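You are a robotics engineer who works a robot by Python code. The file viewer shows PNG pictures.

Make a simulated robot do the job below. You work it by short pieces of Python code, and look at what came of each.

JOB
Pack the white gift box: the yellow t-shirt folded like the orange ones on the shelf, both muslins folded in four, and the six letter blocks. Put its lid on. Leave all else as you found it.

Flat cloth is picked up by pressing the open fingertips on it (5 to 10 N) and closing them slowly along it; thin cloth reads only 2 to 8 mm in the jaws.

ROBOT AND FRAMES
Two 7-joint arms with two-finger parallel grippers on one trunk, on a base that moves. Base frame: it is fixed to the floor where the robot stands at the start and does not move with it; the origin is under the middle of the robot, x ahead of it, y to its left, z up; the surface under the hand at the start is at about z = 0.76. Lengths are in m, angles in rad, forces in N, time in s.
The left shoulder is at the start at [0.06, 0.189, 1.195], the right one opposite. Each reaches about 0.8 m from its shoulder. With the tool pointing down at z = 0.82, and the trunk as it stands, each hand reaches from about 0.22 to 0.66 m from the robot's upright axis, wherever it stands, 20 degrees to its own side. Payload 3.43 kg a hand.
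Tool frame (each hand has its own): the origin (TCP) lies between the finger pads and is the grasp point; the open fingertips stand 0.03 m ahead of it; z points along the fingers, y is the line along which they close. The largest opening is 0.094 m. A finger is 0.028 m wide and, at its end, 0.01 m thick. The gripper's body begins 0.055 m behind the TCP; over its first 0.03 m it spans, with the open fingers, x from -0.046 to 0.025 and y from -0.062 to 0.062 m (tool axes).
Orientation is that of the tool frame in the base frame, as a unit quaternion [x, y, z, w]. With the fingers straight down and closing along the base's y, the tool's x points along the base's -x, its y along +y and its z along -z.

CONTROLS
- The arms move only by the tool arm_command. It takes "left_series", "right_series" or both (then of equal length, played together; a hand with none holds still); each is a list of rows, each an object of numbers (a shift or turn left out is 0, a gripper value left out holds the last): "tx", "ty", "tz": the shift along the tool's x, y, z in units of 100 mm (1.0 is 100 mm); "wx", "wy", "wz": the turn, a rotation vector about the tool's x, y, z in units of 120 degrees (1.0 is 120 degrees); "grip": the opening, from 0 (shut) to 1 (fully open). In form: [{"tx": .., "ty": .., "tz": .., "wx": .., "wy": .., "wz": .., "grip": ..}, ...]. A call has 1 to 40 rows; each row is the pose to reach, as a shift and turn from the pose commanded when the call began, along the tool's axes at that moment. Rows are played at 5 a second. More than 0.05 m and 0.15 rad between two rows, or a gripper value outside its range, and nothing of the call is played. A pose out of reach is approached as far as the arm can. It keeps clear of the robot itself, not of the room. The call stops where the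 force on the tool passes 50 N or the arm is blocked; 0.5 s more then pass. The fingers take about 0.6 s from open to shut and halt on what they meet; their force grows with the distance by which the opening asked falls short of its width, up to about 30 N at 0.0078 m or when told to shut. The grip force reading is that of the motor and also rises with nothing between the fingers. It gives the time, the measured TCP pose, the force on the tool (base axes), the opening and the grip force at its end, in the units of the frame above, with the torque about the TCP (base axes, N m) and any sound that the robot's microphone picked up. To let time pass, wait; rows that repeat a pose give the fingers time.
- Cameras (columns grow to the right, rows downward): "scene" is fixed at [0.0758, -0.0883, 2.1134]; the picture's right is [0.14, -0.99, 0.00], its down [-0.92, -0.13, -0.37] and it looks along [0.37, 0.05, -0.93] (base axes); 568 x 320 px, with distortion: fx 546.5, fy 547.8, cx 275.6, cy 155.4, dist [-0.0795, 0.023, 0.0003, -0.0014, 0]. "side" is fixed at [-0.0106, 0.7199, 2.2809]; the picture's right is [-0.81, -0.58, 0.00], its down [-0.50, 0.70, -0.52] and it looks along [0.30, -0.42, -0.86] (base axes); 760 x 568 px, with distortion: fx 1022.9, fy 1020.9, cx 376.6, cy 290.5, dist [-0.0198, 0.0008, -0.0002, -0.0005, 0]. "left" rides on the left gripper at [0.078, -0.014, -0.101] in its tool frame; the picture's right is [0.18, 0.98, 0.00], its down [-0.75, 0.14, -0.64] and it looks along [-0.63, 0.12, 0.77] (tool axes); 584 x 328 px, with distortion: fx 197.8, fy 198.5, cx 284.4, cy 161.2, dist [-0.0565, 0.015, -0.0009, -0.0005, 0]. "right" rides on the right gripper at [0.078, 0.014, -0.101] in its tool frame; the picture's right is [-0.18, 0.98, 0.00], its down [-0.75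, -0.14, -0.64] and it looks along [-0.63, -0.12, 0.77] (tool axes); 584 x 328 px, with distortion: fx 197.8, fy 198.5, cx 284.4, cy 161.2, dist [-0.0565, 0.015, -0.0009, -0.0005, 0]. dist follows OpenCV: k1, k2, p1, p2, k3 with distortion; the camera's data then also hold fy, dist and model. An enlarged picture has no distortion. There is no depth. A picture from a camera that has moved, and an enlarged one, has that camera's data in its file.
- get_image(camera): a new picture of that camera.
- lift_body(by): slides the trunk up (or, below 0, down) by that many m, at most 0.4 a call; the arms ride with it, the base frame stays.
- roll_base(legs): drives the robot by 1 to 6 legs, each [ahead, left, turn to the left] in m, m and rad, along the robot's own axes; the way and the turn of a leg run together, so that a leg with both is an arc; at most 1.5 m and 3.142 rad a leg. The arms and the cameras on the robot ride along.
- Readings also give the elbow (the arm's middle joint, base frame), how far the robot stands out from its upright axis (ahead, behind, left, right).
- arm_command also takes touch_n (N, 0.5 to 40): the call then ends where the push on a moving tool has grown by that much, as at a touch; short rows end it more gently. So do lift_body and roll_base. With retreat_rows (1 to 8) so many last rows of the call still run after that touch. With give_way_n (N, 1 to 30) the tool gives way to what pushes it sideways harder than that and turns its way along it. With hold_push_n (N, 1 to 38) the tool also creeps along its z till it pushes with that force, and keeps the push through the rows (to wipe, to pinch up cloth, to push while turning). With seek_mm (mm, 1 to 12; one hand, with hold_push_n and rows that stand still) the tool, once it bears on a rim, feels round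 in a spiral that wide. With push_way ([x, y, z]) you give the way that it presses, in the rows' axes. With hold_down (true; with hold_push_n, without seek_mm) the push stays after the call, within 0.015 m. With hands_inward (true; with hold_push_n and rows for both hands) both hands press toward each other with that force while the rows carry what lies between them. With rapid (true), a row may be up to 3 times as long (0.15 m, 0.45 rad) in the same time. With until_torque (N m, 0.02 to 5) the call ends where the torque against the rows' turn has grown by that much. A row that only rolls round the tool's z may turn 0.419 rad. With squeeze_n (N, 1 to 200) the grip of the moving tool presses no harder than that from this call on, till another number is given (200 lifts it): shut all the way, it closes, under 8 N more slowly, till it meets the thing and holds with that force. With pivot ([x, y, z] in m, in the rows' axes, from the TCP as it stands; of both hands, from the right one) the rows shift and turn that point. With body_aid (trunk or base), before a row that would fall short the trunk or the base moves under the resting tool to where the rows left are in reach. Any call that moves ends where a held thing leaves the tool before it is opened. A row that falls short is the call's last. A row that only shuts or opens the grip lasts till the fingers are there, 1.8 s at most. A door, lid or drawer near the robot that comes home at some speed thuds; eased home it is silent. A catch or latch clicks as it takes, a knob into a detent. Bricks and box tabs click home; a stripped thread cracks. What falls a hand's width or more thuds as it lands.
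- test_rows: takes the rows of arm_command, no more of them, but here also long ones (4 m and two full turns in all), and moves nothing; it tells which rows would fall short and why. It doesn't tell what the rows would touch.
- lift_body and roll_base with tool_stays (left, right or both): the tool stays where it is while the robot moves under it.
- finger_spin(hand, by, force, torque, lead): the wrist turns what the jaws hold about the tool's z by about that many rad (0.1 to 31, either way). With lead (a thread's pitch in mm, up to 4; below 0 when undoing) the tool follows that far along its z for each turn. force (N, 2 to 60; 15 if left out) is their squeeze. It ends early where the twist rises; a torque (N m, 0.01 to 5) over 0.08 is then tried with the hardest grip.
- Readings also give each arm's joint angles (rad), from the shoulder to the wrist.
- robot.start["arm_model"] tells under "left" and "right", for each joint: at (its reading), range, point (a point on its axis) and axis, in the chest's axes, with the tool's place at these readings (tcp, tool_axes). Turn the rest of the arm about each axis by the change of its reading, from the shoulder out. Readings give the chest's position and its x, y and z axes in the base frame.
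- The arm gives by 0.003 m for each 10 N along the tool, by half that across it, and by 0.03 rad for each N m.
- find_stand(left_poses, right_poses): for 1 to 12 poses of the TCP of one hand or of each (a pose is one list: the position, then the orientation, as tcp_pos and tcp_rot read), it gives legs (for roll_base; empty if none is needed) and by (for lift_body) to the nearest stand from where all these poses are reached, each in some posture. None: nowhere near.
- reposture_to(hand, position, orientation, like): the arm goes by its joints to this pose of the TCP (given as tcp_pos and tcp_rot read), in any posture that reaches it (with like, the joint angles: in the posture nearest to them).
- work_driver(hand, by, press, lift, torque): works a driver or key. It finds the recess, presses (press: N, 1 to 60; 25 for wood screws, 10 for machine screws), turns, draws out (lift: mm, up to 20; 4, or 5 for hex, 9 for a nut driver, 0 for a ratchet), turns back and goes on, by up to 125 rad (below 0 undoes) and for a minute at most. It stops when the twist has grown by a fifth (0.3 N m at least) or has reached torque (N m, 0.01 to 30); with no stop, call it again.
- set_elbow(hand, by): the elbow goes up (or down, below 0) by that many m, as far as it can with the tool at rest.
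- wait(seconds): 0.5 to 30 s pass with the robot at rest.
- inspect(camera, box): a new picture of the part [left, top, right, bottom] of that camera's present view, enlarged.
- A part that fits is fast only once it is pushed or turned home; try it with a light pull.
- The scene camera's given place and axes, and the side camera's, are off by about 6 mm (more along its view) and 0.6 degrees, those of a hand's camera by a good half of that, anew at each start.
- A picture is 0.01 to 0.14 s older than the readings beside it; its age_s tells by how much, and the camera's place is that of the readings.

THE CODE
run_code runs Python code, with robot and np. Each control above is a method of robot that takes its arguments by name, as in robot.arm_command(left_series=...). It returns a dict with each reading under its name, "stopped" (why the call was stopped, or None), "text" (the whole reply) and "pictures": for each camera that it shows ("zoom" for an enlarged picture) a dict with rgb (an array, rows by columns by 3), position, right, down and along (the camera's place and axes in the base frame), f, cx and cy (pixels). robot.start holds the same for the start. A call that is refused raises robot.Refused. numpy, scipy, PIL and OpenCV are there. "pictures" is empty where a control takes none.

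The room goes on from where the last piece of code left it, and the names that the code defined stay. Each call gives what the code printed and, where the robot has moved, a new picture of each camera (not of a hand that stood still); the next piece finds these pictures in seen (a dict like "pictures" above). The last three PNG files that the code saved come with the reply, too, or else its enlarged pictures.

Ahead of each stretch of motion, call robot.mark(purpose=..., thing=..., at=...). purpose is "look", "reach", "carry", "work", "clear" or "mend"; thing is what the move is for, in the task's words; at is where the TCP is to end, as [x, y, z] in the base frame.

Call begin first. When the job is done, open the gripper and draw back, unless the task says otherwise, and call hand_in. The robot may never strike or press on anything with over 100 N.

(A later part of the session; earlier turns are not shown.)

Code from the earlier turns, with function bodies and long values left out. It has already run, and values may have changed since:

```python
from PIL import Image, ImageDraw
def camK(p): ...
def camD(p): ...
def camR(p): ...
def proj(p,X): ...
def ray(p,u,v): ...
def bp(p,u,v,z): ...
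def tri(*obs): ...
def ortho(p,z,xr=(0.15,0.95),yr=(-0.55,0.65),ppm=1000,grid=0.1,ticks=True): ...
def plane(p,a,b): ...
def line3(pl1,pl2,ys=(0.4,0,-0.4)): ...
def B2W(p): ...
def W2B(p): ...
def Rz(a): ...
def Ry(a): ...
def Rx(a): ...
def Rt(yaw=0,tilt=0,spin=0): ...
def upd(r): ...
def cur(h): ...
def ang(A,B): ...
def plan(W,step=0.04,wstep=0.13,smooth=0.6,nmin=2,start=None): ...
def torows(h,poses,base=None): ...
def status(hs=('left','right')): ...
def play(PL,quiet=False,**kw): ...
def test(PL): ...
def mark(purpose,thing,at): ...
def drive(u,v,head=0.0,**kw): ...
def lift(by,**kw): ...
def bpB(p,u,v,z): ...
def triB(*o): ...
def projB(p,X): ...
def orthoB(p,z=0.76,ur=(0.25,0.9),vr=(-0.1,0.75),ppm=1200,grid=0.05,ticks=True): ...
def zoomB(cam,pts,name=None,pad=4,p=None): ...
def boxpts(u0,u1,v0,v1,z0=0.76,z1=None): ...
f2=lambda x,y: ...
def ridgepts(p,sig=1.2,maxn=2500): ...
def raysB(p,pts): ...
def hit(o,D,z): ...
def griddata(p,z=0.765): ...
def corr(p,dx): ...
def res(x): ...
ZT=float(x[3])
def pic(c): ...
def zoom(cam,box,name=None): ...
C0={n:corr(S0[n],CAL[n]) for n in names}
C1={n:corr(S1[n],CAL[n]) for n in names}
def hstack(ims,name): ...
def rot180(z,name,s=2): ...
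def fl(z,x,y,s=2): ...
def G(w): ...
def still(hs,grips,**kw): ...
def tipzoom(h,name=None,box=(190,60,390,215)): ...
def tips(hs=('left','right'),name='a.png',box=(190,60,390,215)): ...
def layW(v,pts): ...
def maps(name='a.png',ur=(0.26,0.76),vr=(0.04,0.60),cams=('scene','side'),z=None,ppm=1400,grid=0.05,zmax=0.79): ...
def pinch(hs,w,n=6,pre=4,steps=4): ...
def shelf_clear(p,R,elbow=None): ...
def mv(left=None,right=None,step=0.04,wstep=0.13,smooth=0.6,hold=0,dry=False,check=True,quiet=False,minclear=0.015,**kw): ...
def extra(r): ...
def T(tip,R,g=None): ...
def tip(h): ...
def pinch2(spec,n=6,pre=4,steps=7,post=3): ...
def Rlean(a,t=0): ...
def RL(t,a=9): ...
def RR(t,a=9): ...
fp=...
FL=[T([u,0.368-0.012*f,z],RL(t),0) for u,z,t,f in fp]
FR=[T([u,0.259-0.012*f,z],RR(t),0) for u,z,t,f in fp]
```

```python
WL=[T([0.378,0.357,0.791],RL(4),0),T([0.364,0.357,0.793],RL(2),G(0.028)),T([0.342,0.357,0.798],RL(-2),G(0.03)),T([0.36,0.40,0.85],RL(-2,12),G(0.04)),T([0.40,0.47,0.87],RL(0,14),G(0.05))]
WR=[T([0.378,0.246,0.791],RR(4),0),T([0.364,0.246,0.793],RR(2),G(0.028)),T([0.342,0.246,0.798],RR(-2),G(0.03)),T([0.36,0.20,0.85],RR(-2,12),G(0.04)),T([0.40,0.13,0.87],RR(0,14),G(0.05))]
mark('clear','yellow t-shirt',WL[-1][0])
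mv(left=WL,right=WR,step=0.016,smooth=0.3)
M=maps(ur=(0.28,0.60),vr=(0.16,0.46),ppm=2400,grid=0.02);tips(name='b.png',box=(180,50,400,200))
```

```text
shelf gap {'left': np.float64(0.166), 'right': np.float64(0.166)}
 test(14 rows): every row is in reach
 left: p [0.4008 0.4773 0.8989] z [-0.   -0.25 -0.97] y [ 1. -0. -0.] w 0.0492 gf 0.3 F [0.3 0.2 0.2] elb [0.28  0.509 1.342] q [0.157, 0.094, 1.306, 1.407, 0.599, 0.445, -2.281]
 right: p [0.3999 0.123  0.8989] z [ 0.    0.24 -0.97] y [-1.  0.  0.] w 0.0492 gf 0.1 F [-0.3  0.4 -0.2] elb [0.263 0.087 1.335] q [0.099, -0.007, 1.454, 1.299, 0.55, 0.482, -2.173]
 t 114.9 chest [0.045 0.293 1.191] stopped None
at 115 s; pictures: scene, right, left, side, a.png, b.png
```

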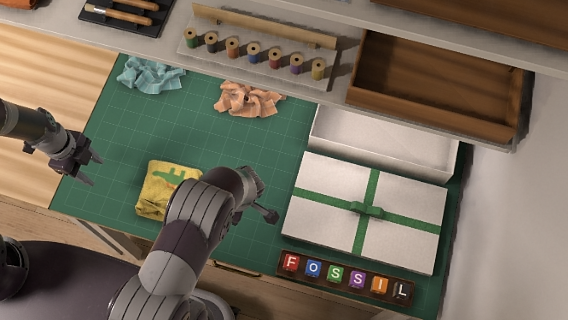

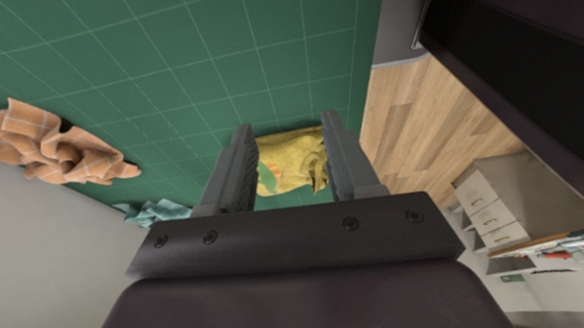

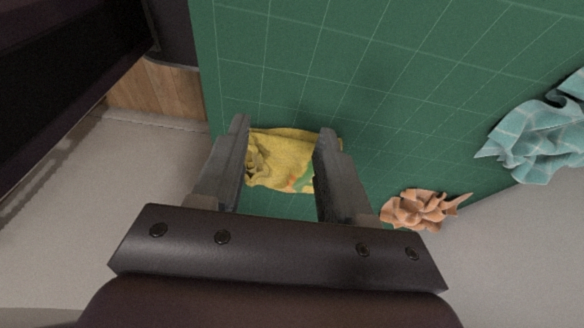

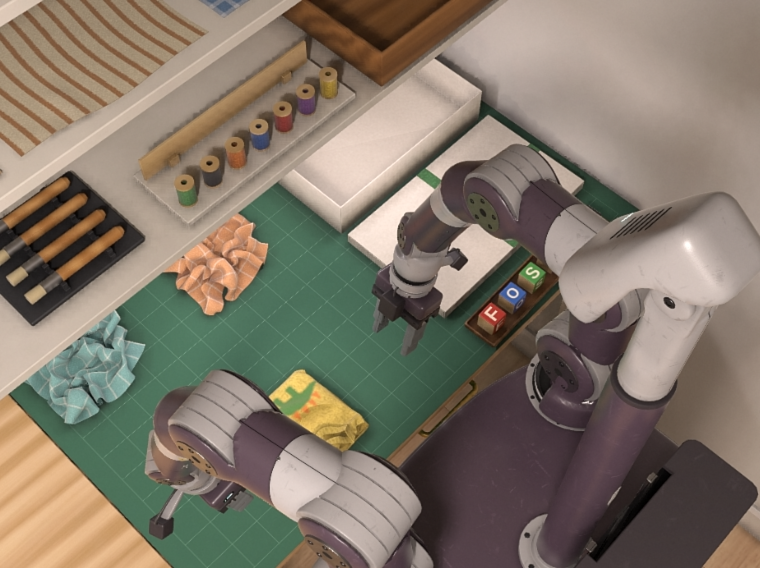

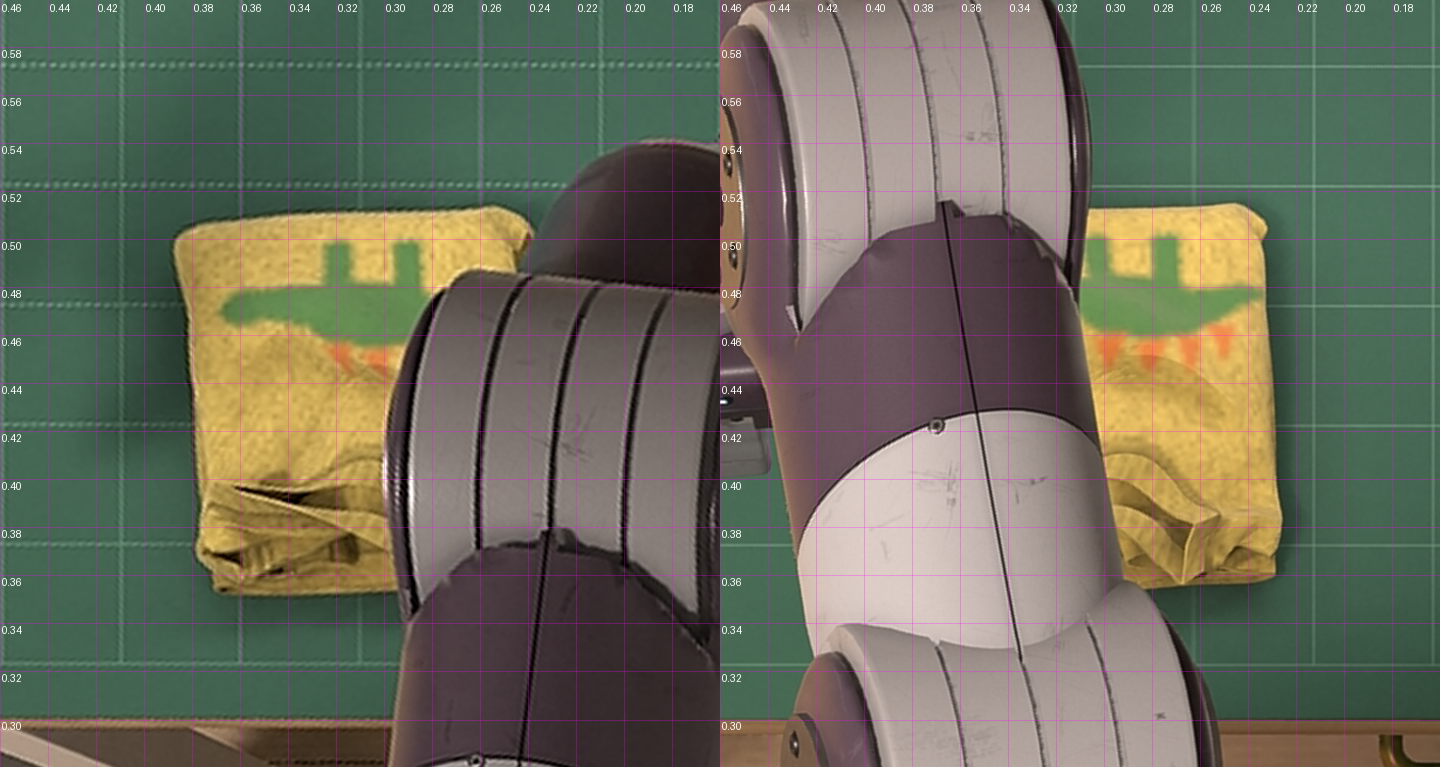

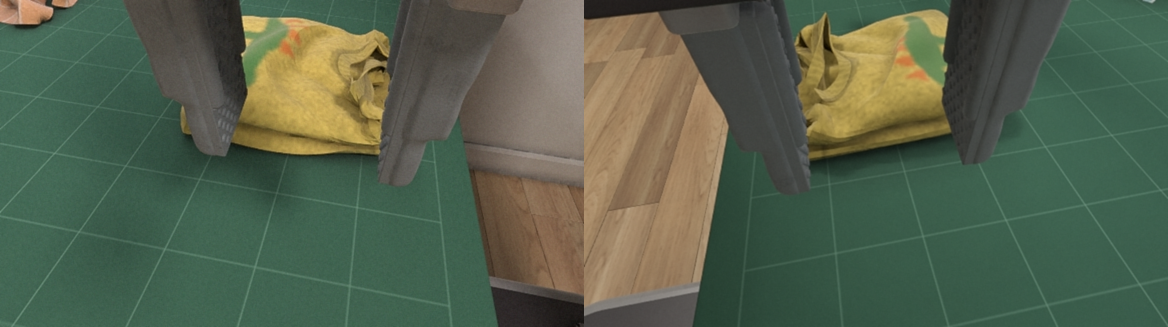

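```python
bx=boxpts(0.345,0.43,0.225,0.385,0.77,0.82)
zs_=zoomB('side',bx);zc_=zoomB('scene',bx);zl=zoomB('left',bx);zr=zoomB('right',bx)
hstack([Image.fromarray(zs_['rgb']),Image.fromarray(zc_['rgb'])],'a.png')
rot180(zl,'b.png');rot180(zr,'c.png')
```

```text
at 115 s; pictures: a.png, b.png, c.png
```

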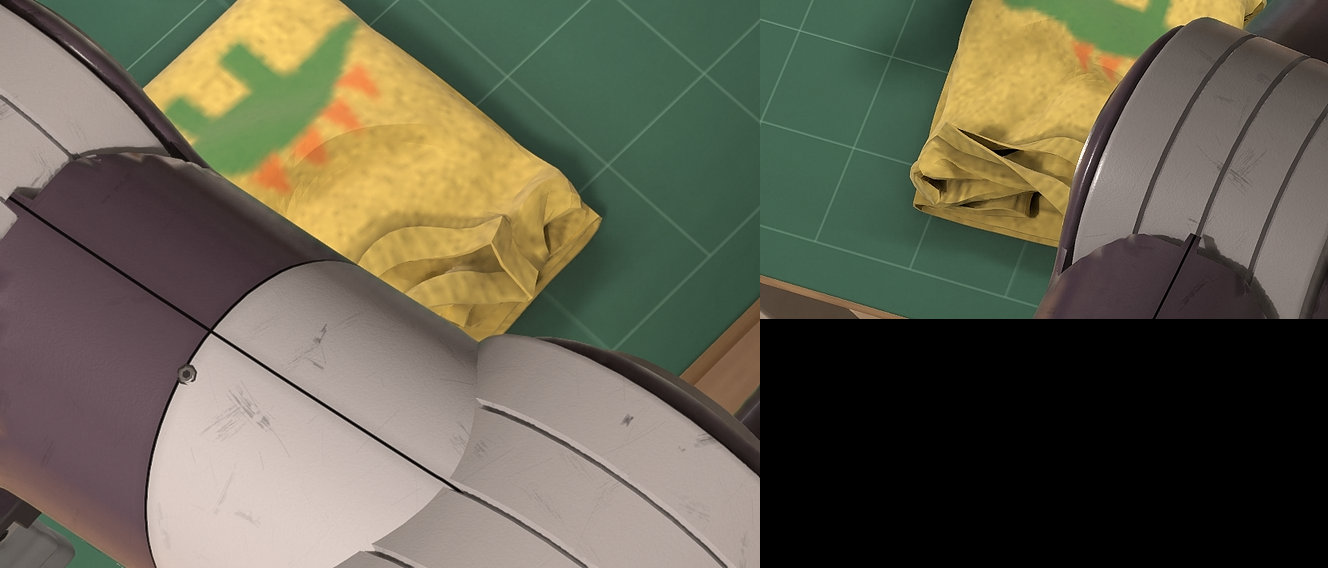

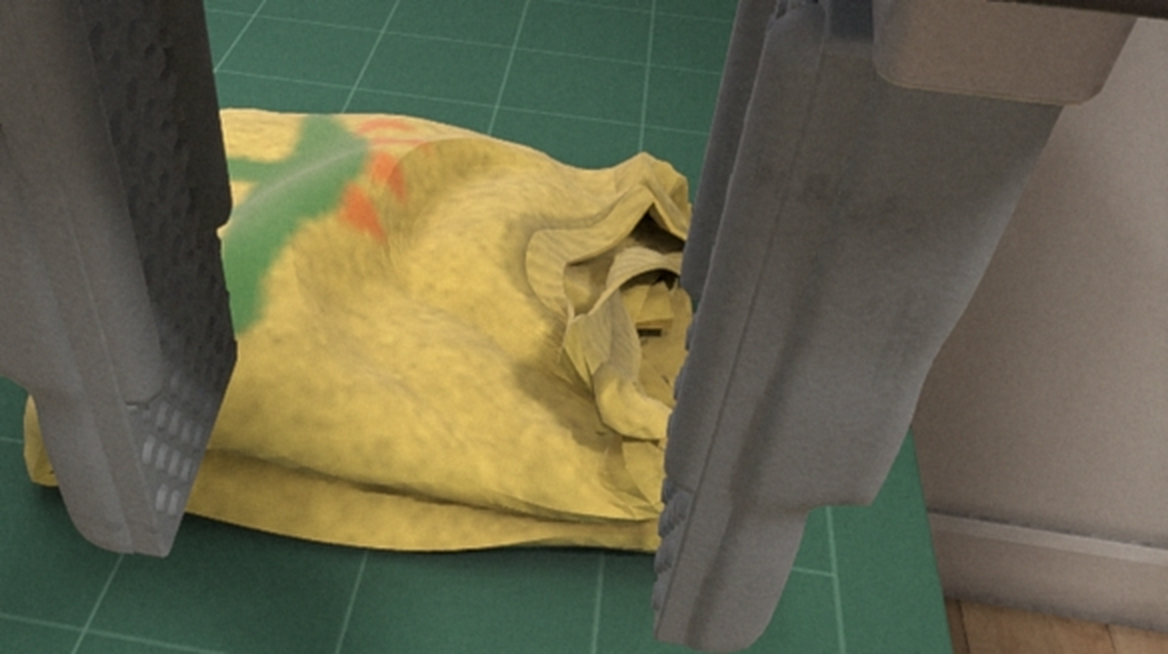

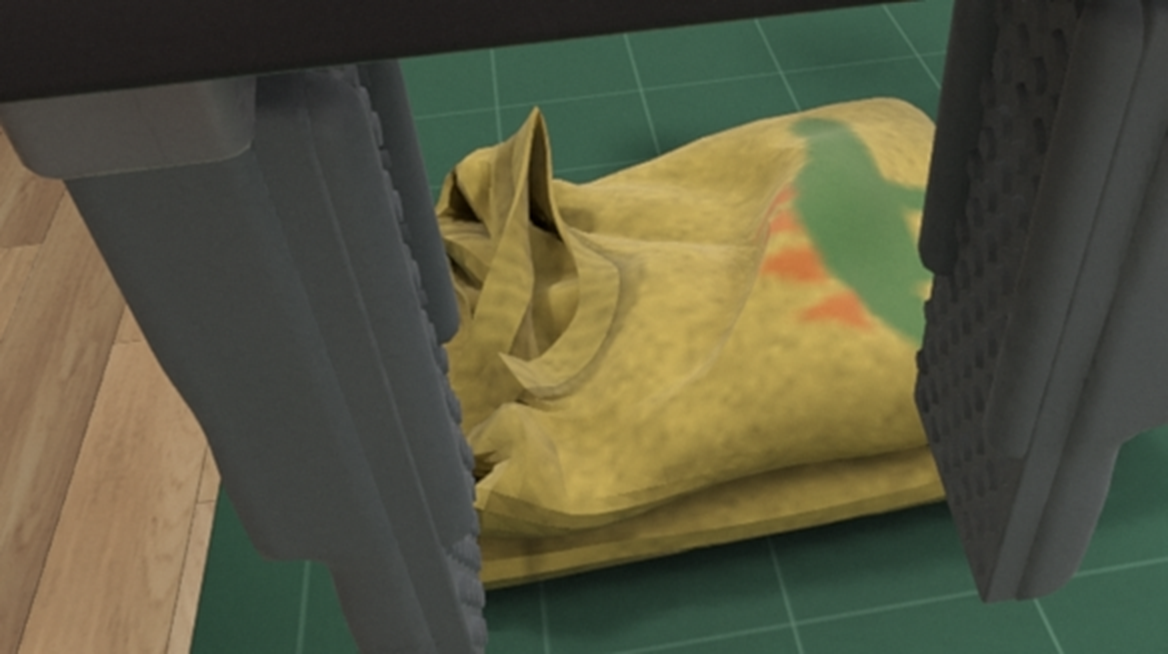

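```python
WL=[T([0.425,0.37,0.825],RL(4,13),G(0.006)),T([0.418,0.353,0.787],RL(4,12))]
WR=[T([0.425,0.24,0.825],RR(4,13),G(0.006)),T([0.418,0.257,0.787],RR(4,12))]
WL2=[T([0.39,0.353,0.779],RL(2,12)),T([0.352,0.353,0.775],RL(-2,12)),T([0.335,0.353,0.776],RL(-3,12))]
WR2=[T([0.39,0.256,0.779],RR(2,12)),T([0.352,0.255,0.775],RR(-2,12)),T([0.335,0.255,0.776],RR(-3,12))]
mv(left=WL+WL2,right=WR+WR2,step=0.02,dry=True)
mark('work','yellow t-shirt collar',WL2[-1][0])
mv(left=WL,right=WR,step=0.03,quiet=True)
mv(left=WL2,right=WR2,step=0.009)
tips(name='b.png',box=(130,20,440,215))
```

```text
shelf gap {'left': np.float64(0.166), 'right': np.float64(0.167)}
 test(14 rows): every row is in reach
 shelf gap {'left': np.float64(0.166), 'right': np.float64(0.167)}
 test(7 rows): every row is in reach
 shelf gap {'left': np.float64(0.191), 'right': np.float64(0.19)}
 test(10 rows): every row is in reach
 left: p [0.337  0.3588 0.8046] z [-0.05 -0.21 -0.98] y [ 1.   -0.01 -0.05] w 0.0062 gf 0.1 F [0.2 0.4 0.5] elb [0.271 0.426 1.267] q [-0.316, 0.215, 1.644, 1.117, 0.977, 0.26, -2.217]
 right: p [0.3374 0.2495 0.8051] z [-0.05  0.21 -0.98] y [-1.   -0.01  0.05] w 0.006 gf 0.1 F [-0.1  0.3 -0.4] elb [0.272 0.176 1.267] q [-0.403, 0.258, 1.59, 1.122, 1.011, 0.25, -2.164]
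 t 119.8 chest [0.045 0.293 1.19 ] stopped None
at 120 s; pictures: scene, right, left, side, b.png
```

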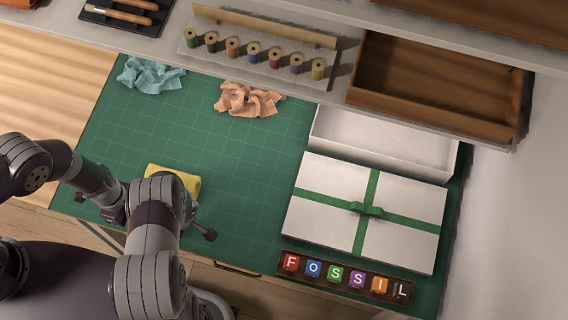

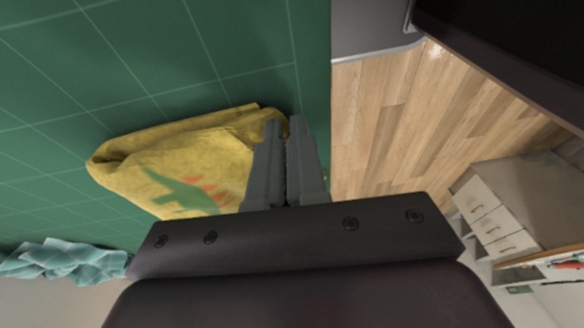

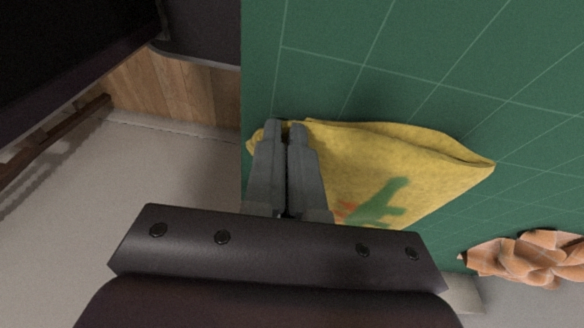

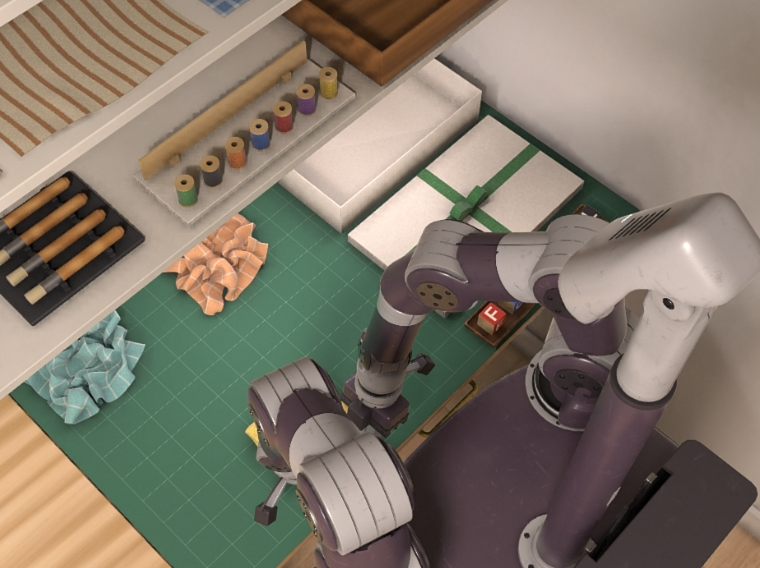

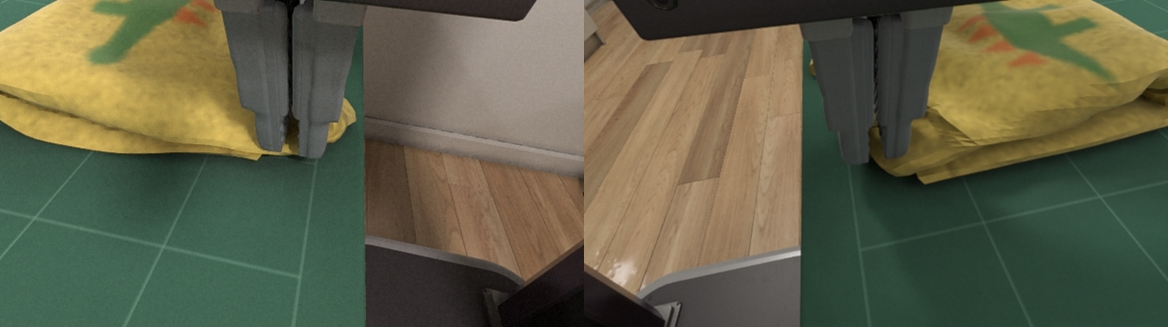

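```python
WL=[T([0.335,0.36,0.81],RL(-2,12),G(0.006)),T([0.42,0.50,0.88],RL(0,10),G(0.05))]
WR=[T([0.335,0.25,0.81],RR(-2,12),G(0.006)),T([0.42,0.11,0.88],RR(0,10),G(0.05))]
mark('clear','yellow t-shirt',WR[-1][0])
mv(left=WL,right=WR,step=0.035)
M=maps(ur=(0.28,0.60),vr=(0.16,0.46),ppm=2400,grid=0.02)
bx=boxpts(0.31,0.51,0.225,0.385,0.77,0.80)
zl=zoomB('left',bx);zr=zoomB('right',bx);rot180(zl,'b.png');rot180(zr,'c.png')
```

```text
shelf gap {'left': np.float64(0.144), 'right': np.float64(0.144)}
 test(8 rows): every row is in reach
 left: p [0.4191 0.5054 0.9108] z [ 0.   -0.17 -0.99] y [1. 0. 0.] w 0.0504 gf 0.0 F [0.2 0.3 0.1] elb [0.284 0.515 1.351] q [0.19, 0.133, 1.203, 1.417, 0.4, 0.449, -2.119]
 right: p [0.4204 0.1043 0.9091] z [-0.01  0.18 -0.98] y [-1.   -0.01  0.01] w 0.0502 gf 0.0 F [-0.2  0.4 -0.3] elb [0.289 0.082 1.35 ] q [0.112, 0.157, 1.178, 1.428, 0.431, 0.443, -2.089]
 t 122.0 chest [0.045 0.293 1.19 ] stopped None
at 122 s; pictures: scene, right, left, side, a.png, b.png, c.png
```

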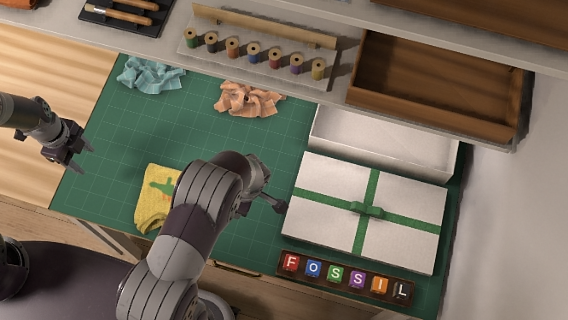

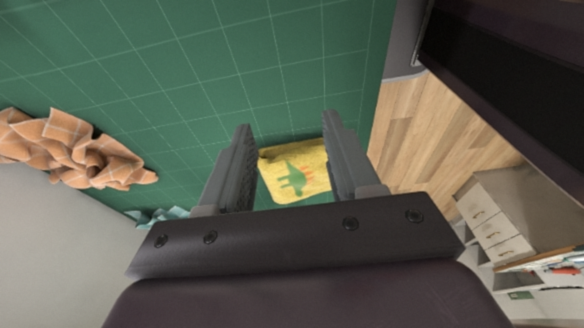

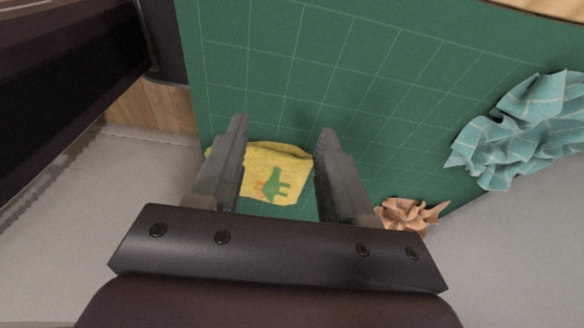

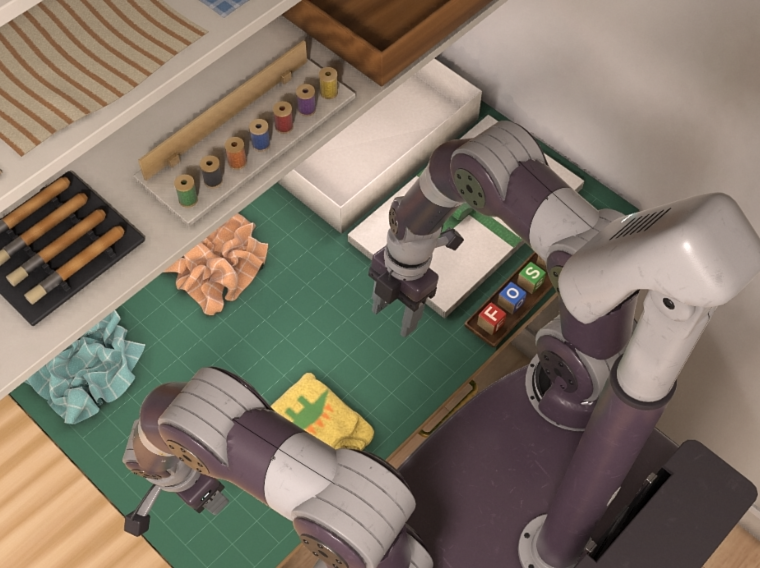

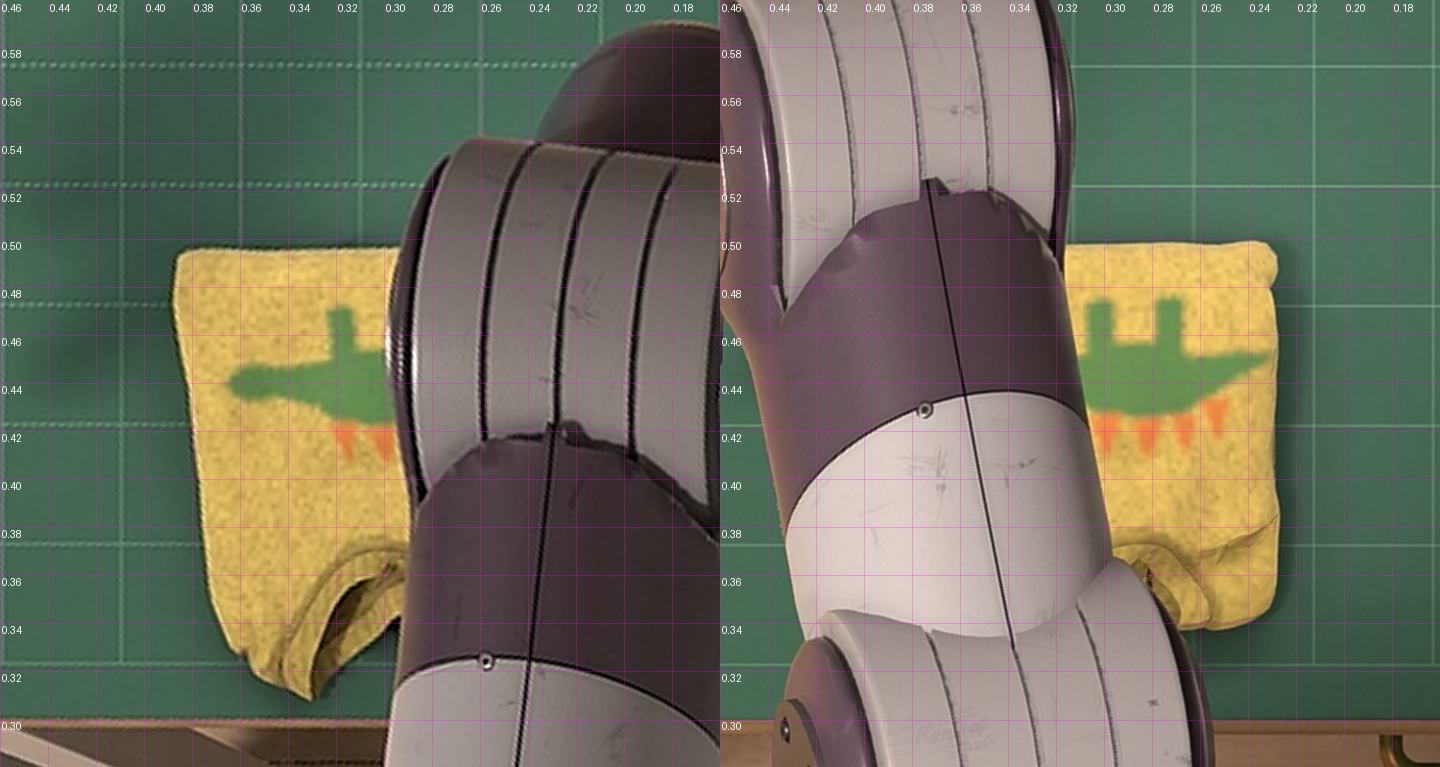

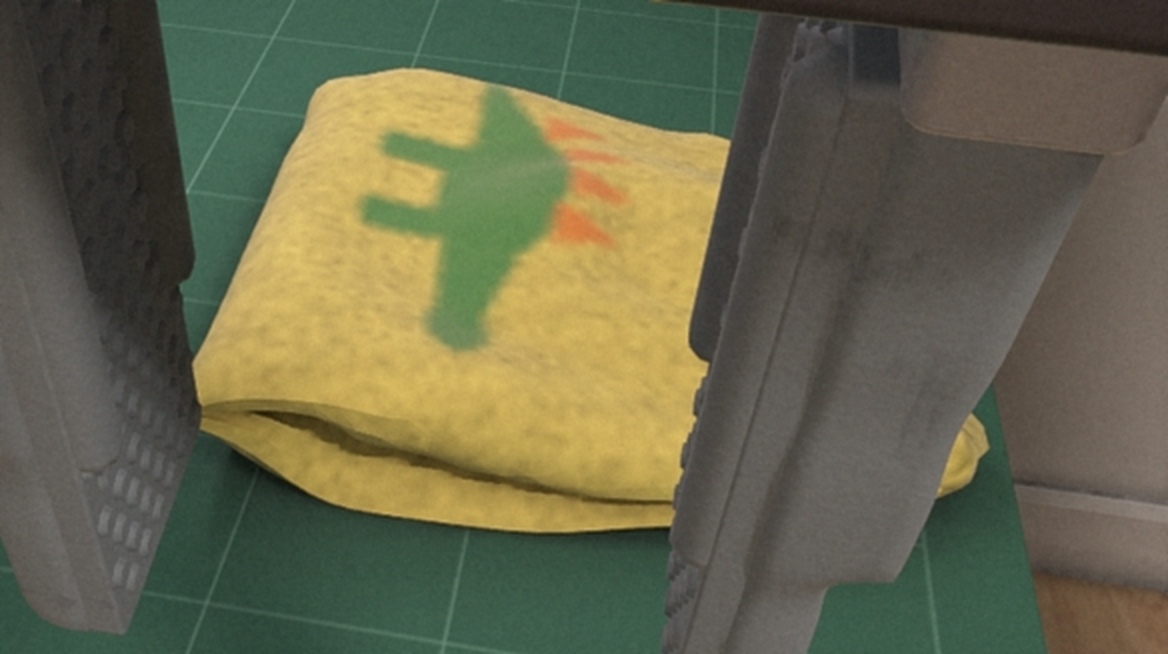

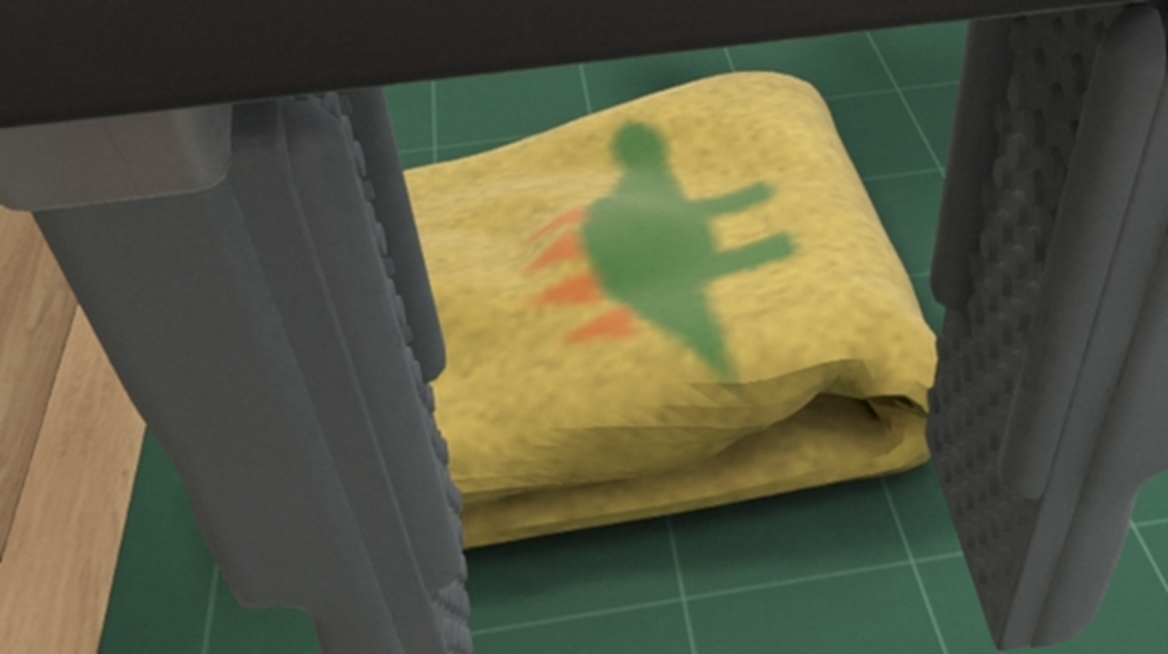

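```python
bx=boxpts(0.63,0.90,-0.40,0.02,0.765,0.84)
zc_=zoomB('scene',bx);zs_=zoomB('side',bx)
hstack([orthoB(q,0.838,(0.6,0.92),(-0.42,0.04),1700,0.02) for q in(zc_,zs_)],'a.png')
im=Image.fromarray(C0['left']['rgb']).crop((0,60,160,230)).resize((800,850),Image.LANCZOS)
im2=Image.fromarray(C1['left']['rgb']).crop((0,40,110,190)).resize((623,850),Image.LANCZOS)
hstack([im,im2],'b.png')
hstack([Image.fromarray(zc_['rgb']),Image.fromarray(zs_['rgb'])],'c.png')
```

```text
at 122 s; pictures: a.png, b.png, c.png
```

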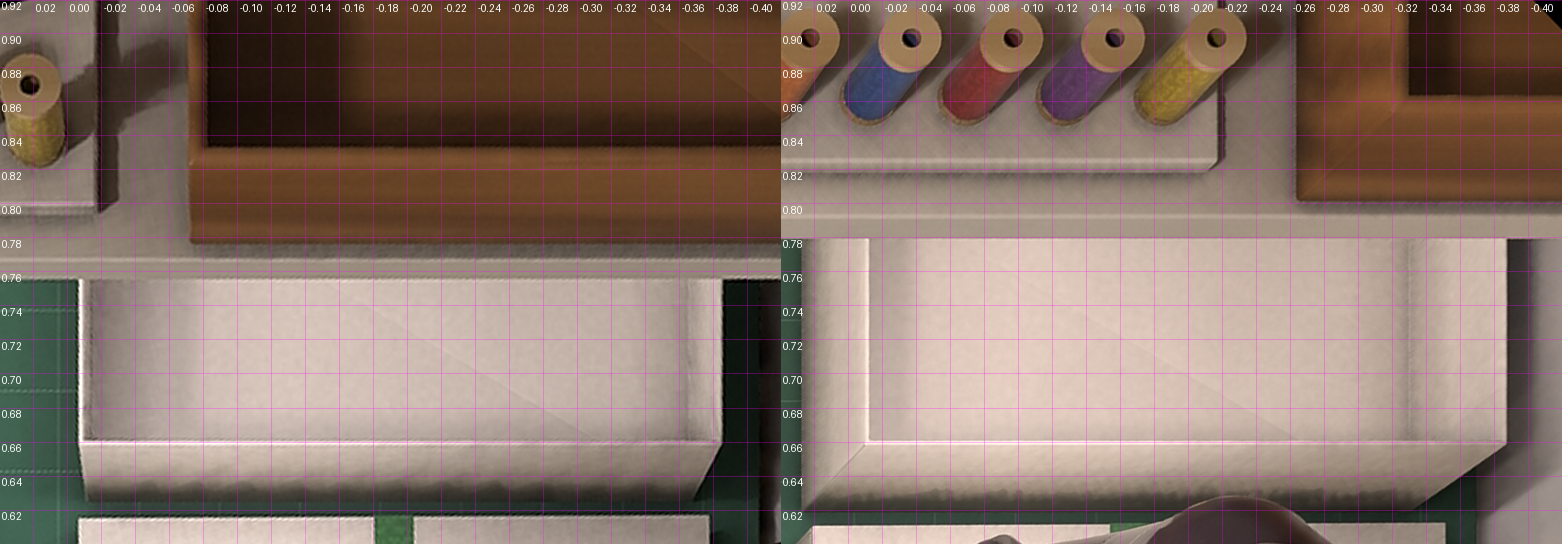

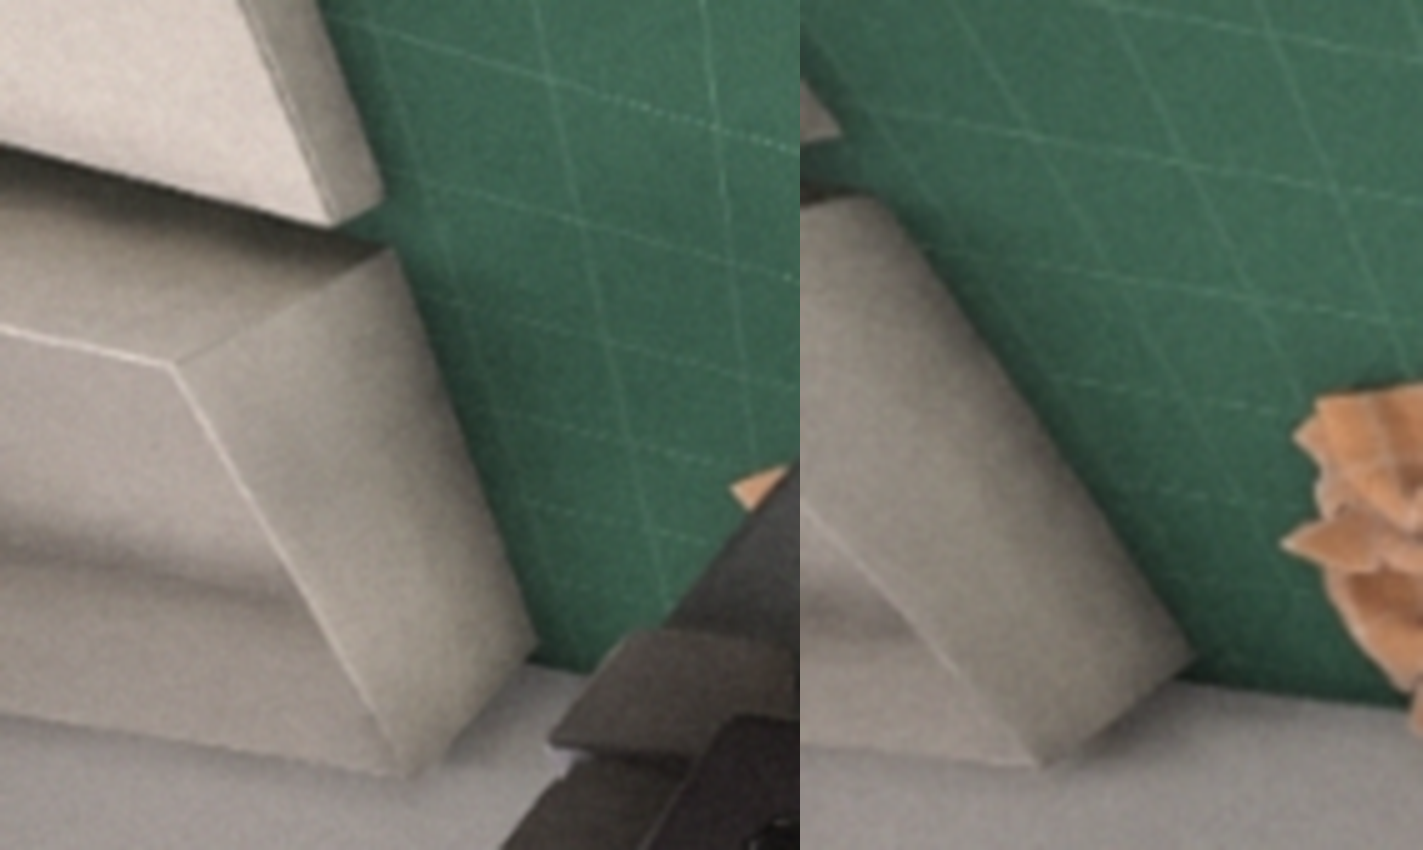

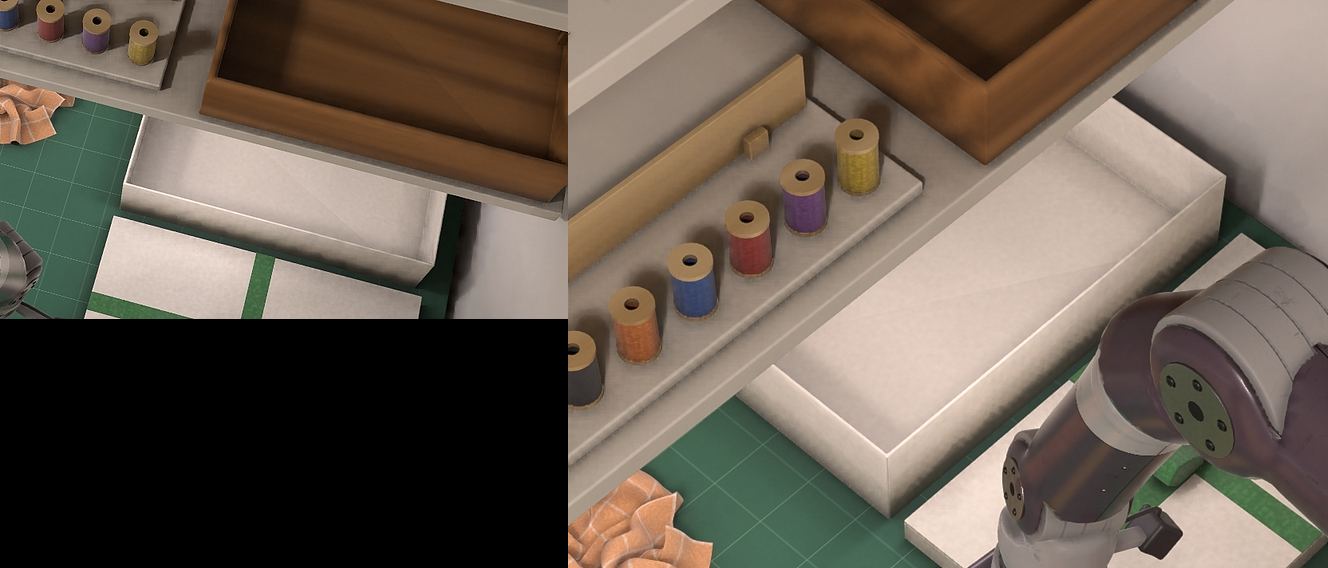

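```python
L0=lambda x,y:(C0['left'],(x+.5)/5-.5,60+(y+.5)/5-.5)
L1_=lambda x,y:(C1['left'],(x-800+.5)/5.664-.5,40+(y+.5)/5.667-.5)
print('near-left rim',triB((zc_,122.5,182),(zs_,888-568,455)),triB((zc_,122.5,182),(zs_,888-568,455),L0(172,366)))
print('near-right rim',triB((zc_,435,263),(zs_,1226-568,176)))
print('near-left foot',triB((zc_,124,209),(zs_,890-568,518),L0(393,246)))
print('far-left foot',bpB(*L0(540,645),ZT),bpB(*L1_(1197,658),ZT))
print('far-left rim',bpB(*L0(407,778),0.844),bpB(*L1_(1040,768),0.844),triB(L0(407,778),L1_(1040,768)))
print('lid far-left top',triB((zc_,114,215.5),(zs_,905-568,522),L0(330,226)))
print('lid far-right top',triB((zc_,421.5,296),(zs_,1242-568,233)))
```

```text
near-left rim (array([ 0.6543, -0.0064,  0.8487]), [0.0008, 0.0008]) (array([ 0.6557, -0.0066,  0.8462]), [0.0007, 0.0014, 0.0008])
near-right rim (array([ 0.6595, -0.3854,  0.8399]), [0.0019, 0.0019])
near-left foot (array([ 0.66 , -0.012,  0.759]), [0.0008, 0.0015, 0.0015])
far-left foot [ 0.88099237 -0.00798215  0.76451588] [ 0.87949987 -0.01012282  0.76451588]
far-left rim [ 0.88034936 -0.01245577  0.844     ] [ 0.87903586 -0.01255355  0.844     ] (array([ 0.8774, -0.0105,  0.8454]), [0.0001, 0.0001])
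lid far-left top (array([ 0.636 , -0.0037,  0.7867]), [0.0006, 0.0016, 0.0016])
lid far-right top (array([ 0.6384, -0.3894,  0.7853]), [0.0008, 0.0008])
at 122 s; pictures: none, as the robot has not moved
```

```python
RV=Rt(0,0,90)
mark('reach','folded yellow t-shirt',[0.478,0.306,0.795])
mv(right=[T([0.478,0.29,0.84],RV,G(0.043)),T([0.478,0.306,0.81],RV),T([0.478,0.306,0.771],RV)],step=0.03)
tips(('right',),'b.png',box=(150,20,420,215))
pinch2({'right':(0.043,[-1,0,0])},pre=5,steps=8,post=4)
tips(('right',),'c.png',box=(150,20,420,215))
```

```text
shelf gap {'right': np.float64(0.101)}
 test(11 rows): every row is in reach
 right: p [0.4794 0.3057 0.8009] z [ 0.01 -0.   -1.  ] y [-1.    0.   -0.01] w 0.0442 gf 0.3 F [-0.4  0.5  1.7] elb [0.346 0.234 1.235] q [-0.497, 0.885, 0.819, 0.986, -0.009, 0.447, -1.065]
 t 125.3 chest [0.046 0.294 1.19 ] stopped None
 extra: {'left_mean force': [0.19, 0.25, 0.21], 'right_mean force': [3.31, -0.45, 6.08]}
 right: p [0.4619 0.3062 0.7985] z [ 0.01 -0.   -1.  ] y [-1.    0.   -0.01] w 0.0072 gf 8.0 F [ 3.4 -0.   6. ] elb [0.339 0.239 1.24 ] q [-0.52, 0.843, 0.862, 1.035, -0.019, 0.391, -1.031]
 t 129.8 chest [0.046 0.294 1.19 ] stopped None
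at 131 s; pictures: scene, right, side, b.png, c.png
```

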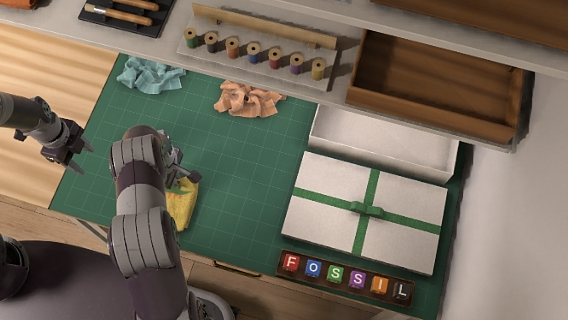

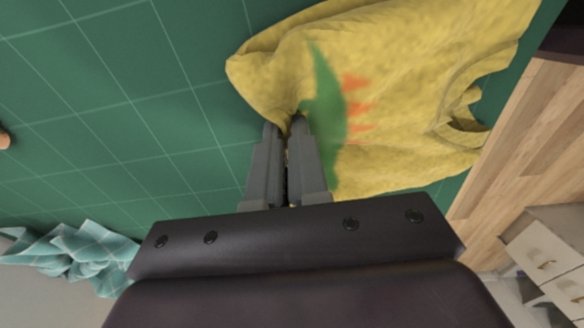

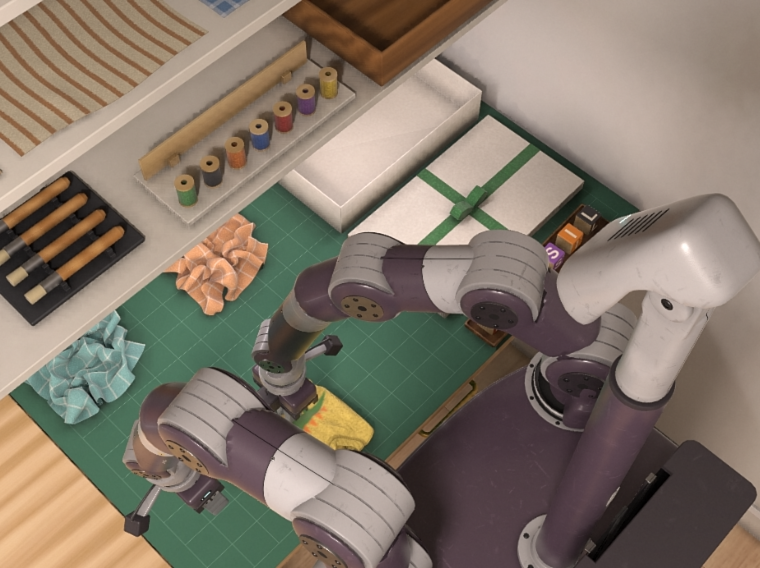

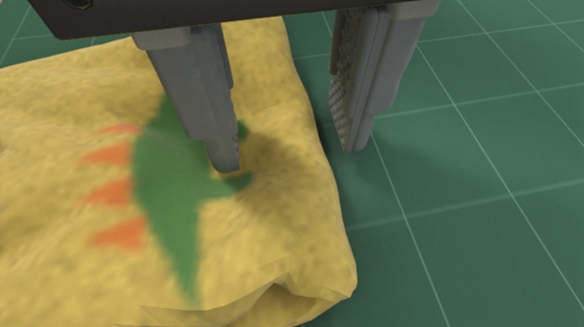

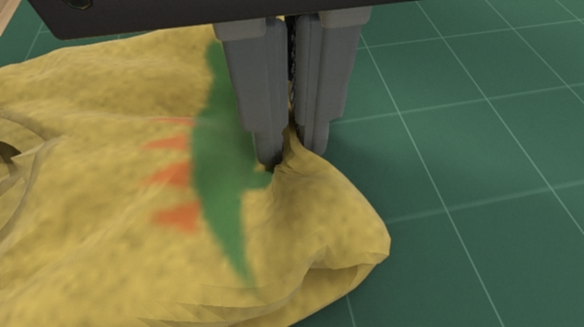

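```python
mark('carry','folded yellow t-shirt',[0.70,-0.295,0.86])
mv(right=[T([0.460,0.306,0.785],RV,0),T([0.44,0.306,0.86],RV,0),T([0.43,0.29,0.95],Rt(0,0,70),0)],step=0.02)
tips(('right',),'b.png',box=(130,0,440,215))
a=zoomB('scene',boxpts(0.33,0.53,0.2,0.4,0.77,0.98));b=zoomB('side',boxpts(0.33,0.53,0.2,0.4,0.77,0.98))
hstack([Image.fromarray(a['rgb']),Image.fromarray(b['rgb'])],'a.png')
zl=zoomB('left',boxpts(0.33,0.53,0.22,0.38,0.77,0.9));rot180(zl,'c.png',1)
```

```text
shelf gap {'right': np.float64(0.109)}
 test(11 rows): every row is in reach
 right: p [0.4279 0.2884 0.9779] z [ 0.    0.01 -1.  ] y [-0.94  0.34  0.  ] w 0.0067 gf 6.6 F [-0.   0.1 -0.7] elb [0.27  0.198 1.389] q [-0.517, 0.227, 0.852, 1.473, 0.012, 0.585, -0.716]
 t 134.7 chest [0.045 0.294 1.19 ] stopped None
at 136 s; pictures: scene, right, side, b.png, a.png, c.png
```

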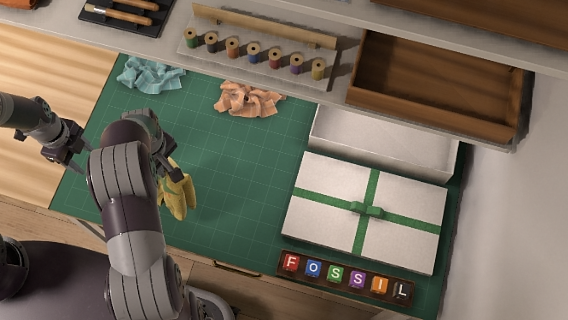

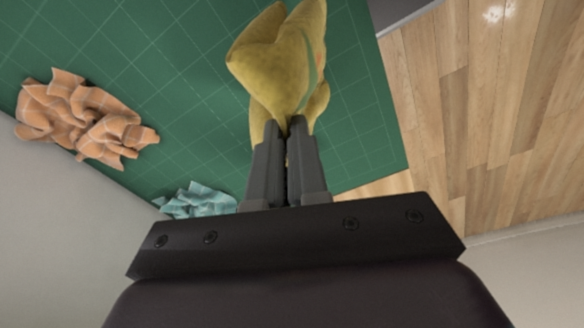

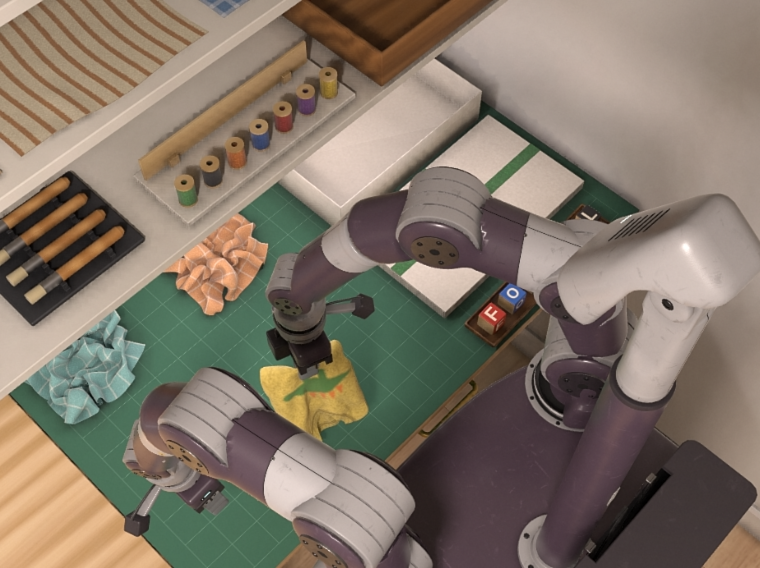

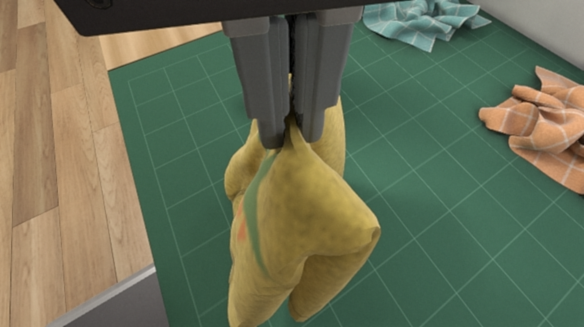

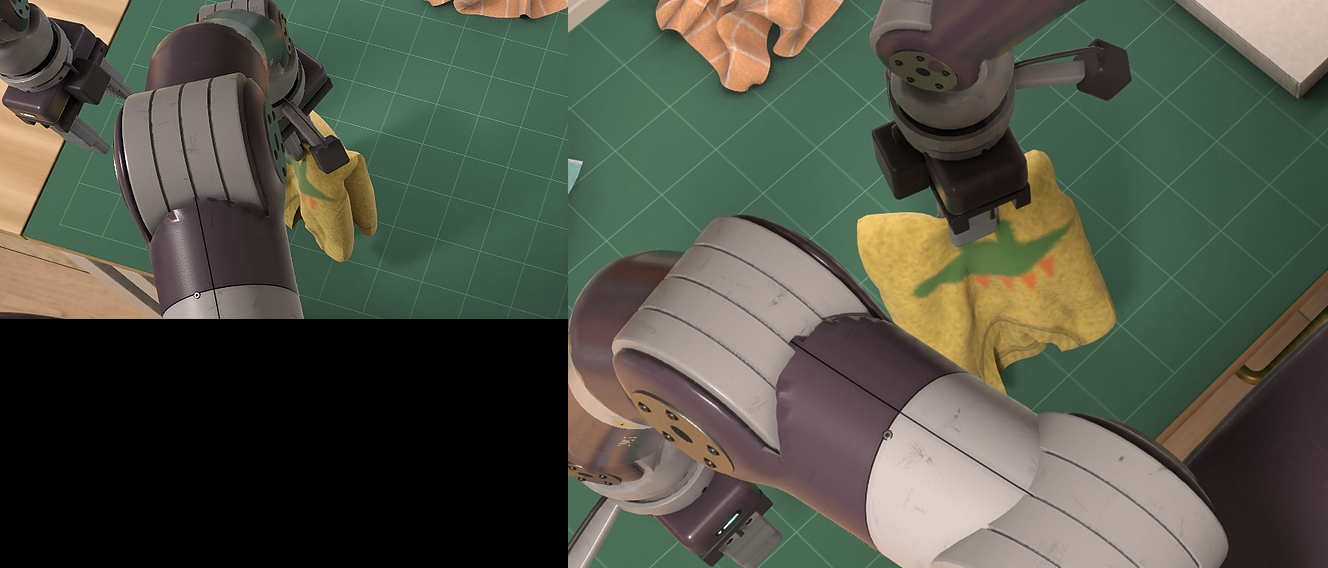

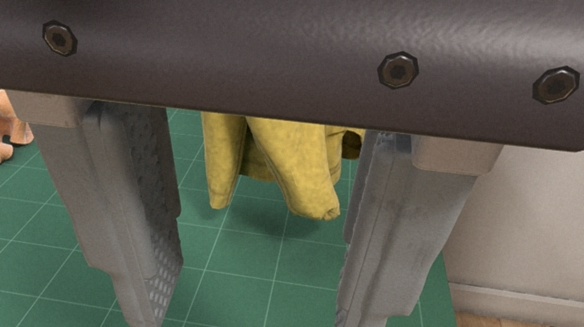

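```python
dv=0.273
def RB_(t,yaw=0): return Rt(yaw,t,-90-yaw)
P1=[T([0.44,0.17,1.0],Rt(0,3,-10),0),T([0.49,-0.295+dv,1.005],RB_(10),0)]
def boxpath(dv,v=-0.297): return [T([u,v+dv,z],RB_(t),0) for u,z,t in[(0.58,1.005,45),(0.67,1.0,72),(0.78,0.95,70),(0.825,0.912,62),(0.78,0.868,52),(0.722,0.845,42)]]
PL=plan({'right':P1+boxpath(dv)},0.04,0.13);print(min(shelf_clear(p,R) for p,R,g in PL['right']));test(PL)
```

```text
0.006064510922393607
 test(39 rows): every row is in reach
at 136 s; pictures: scene, side
```

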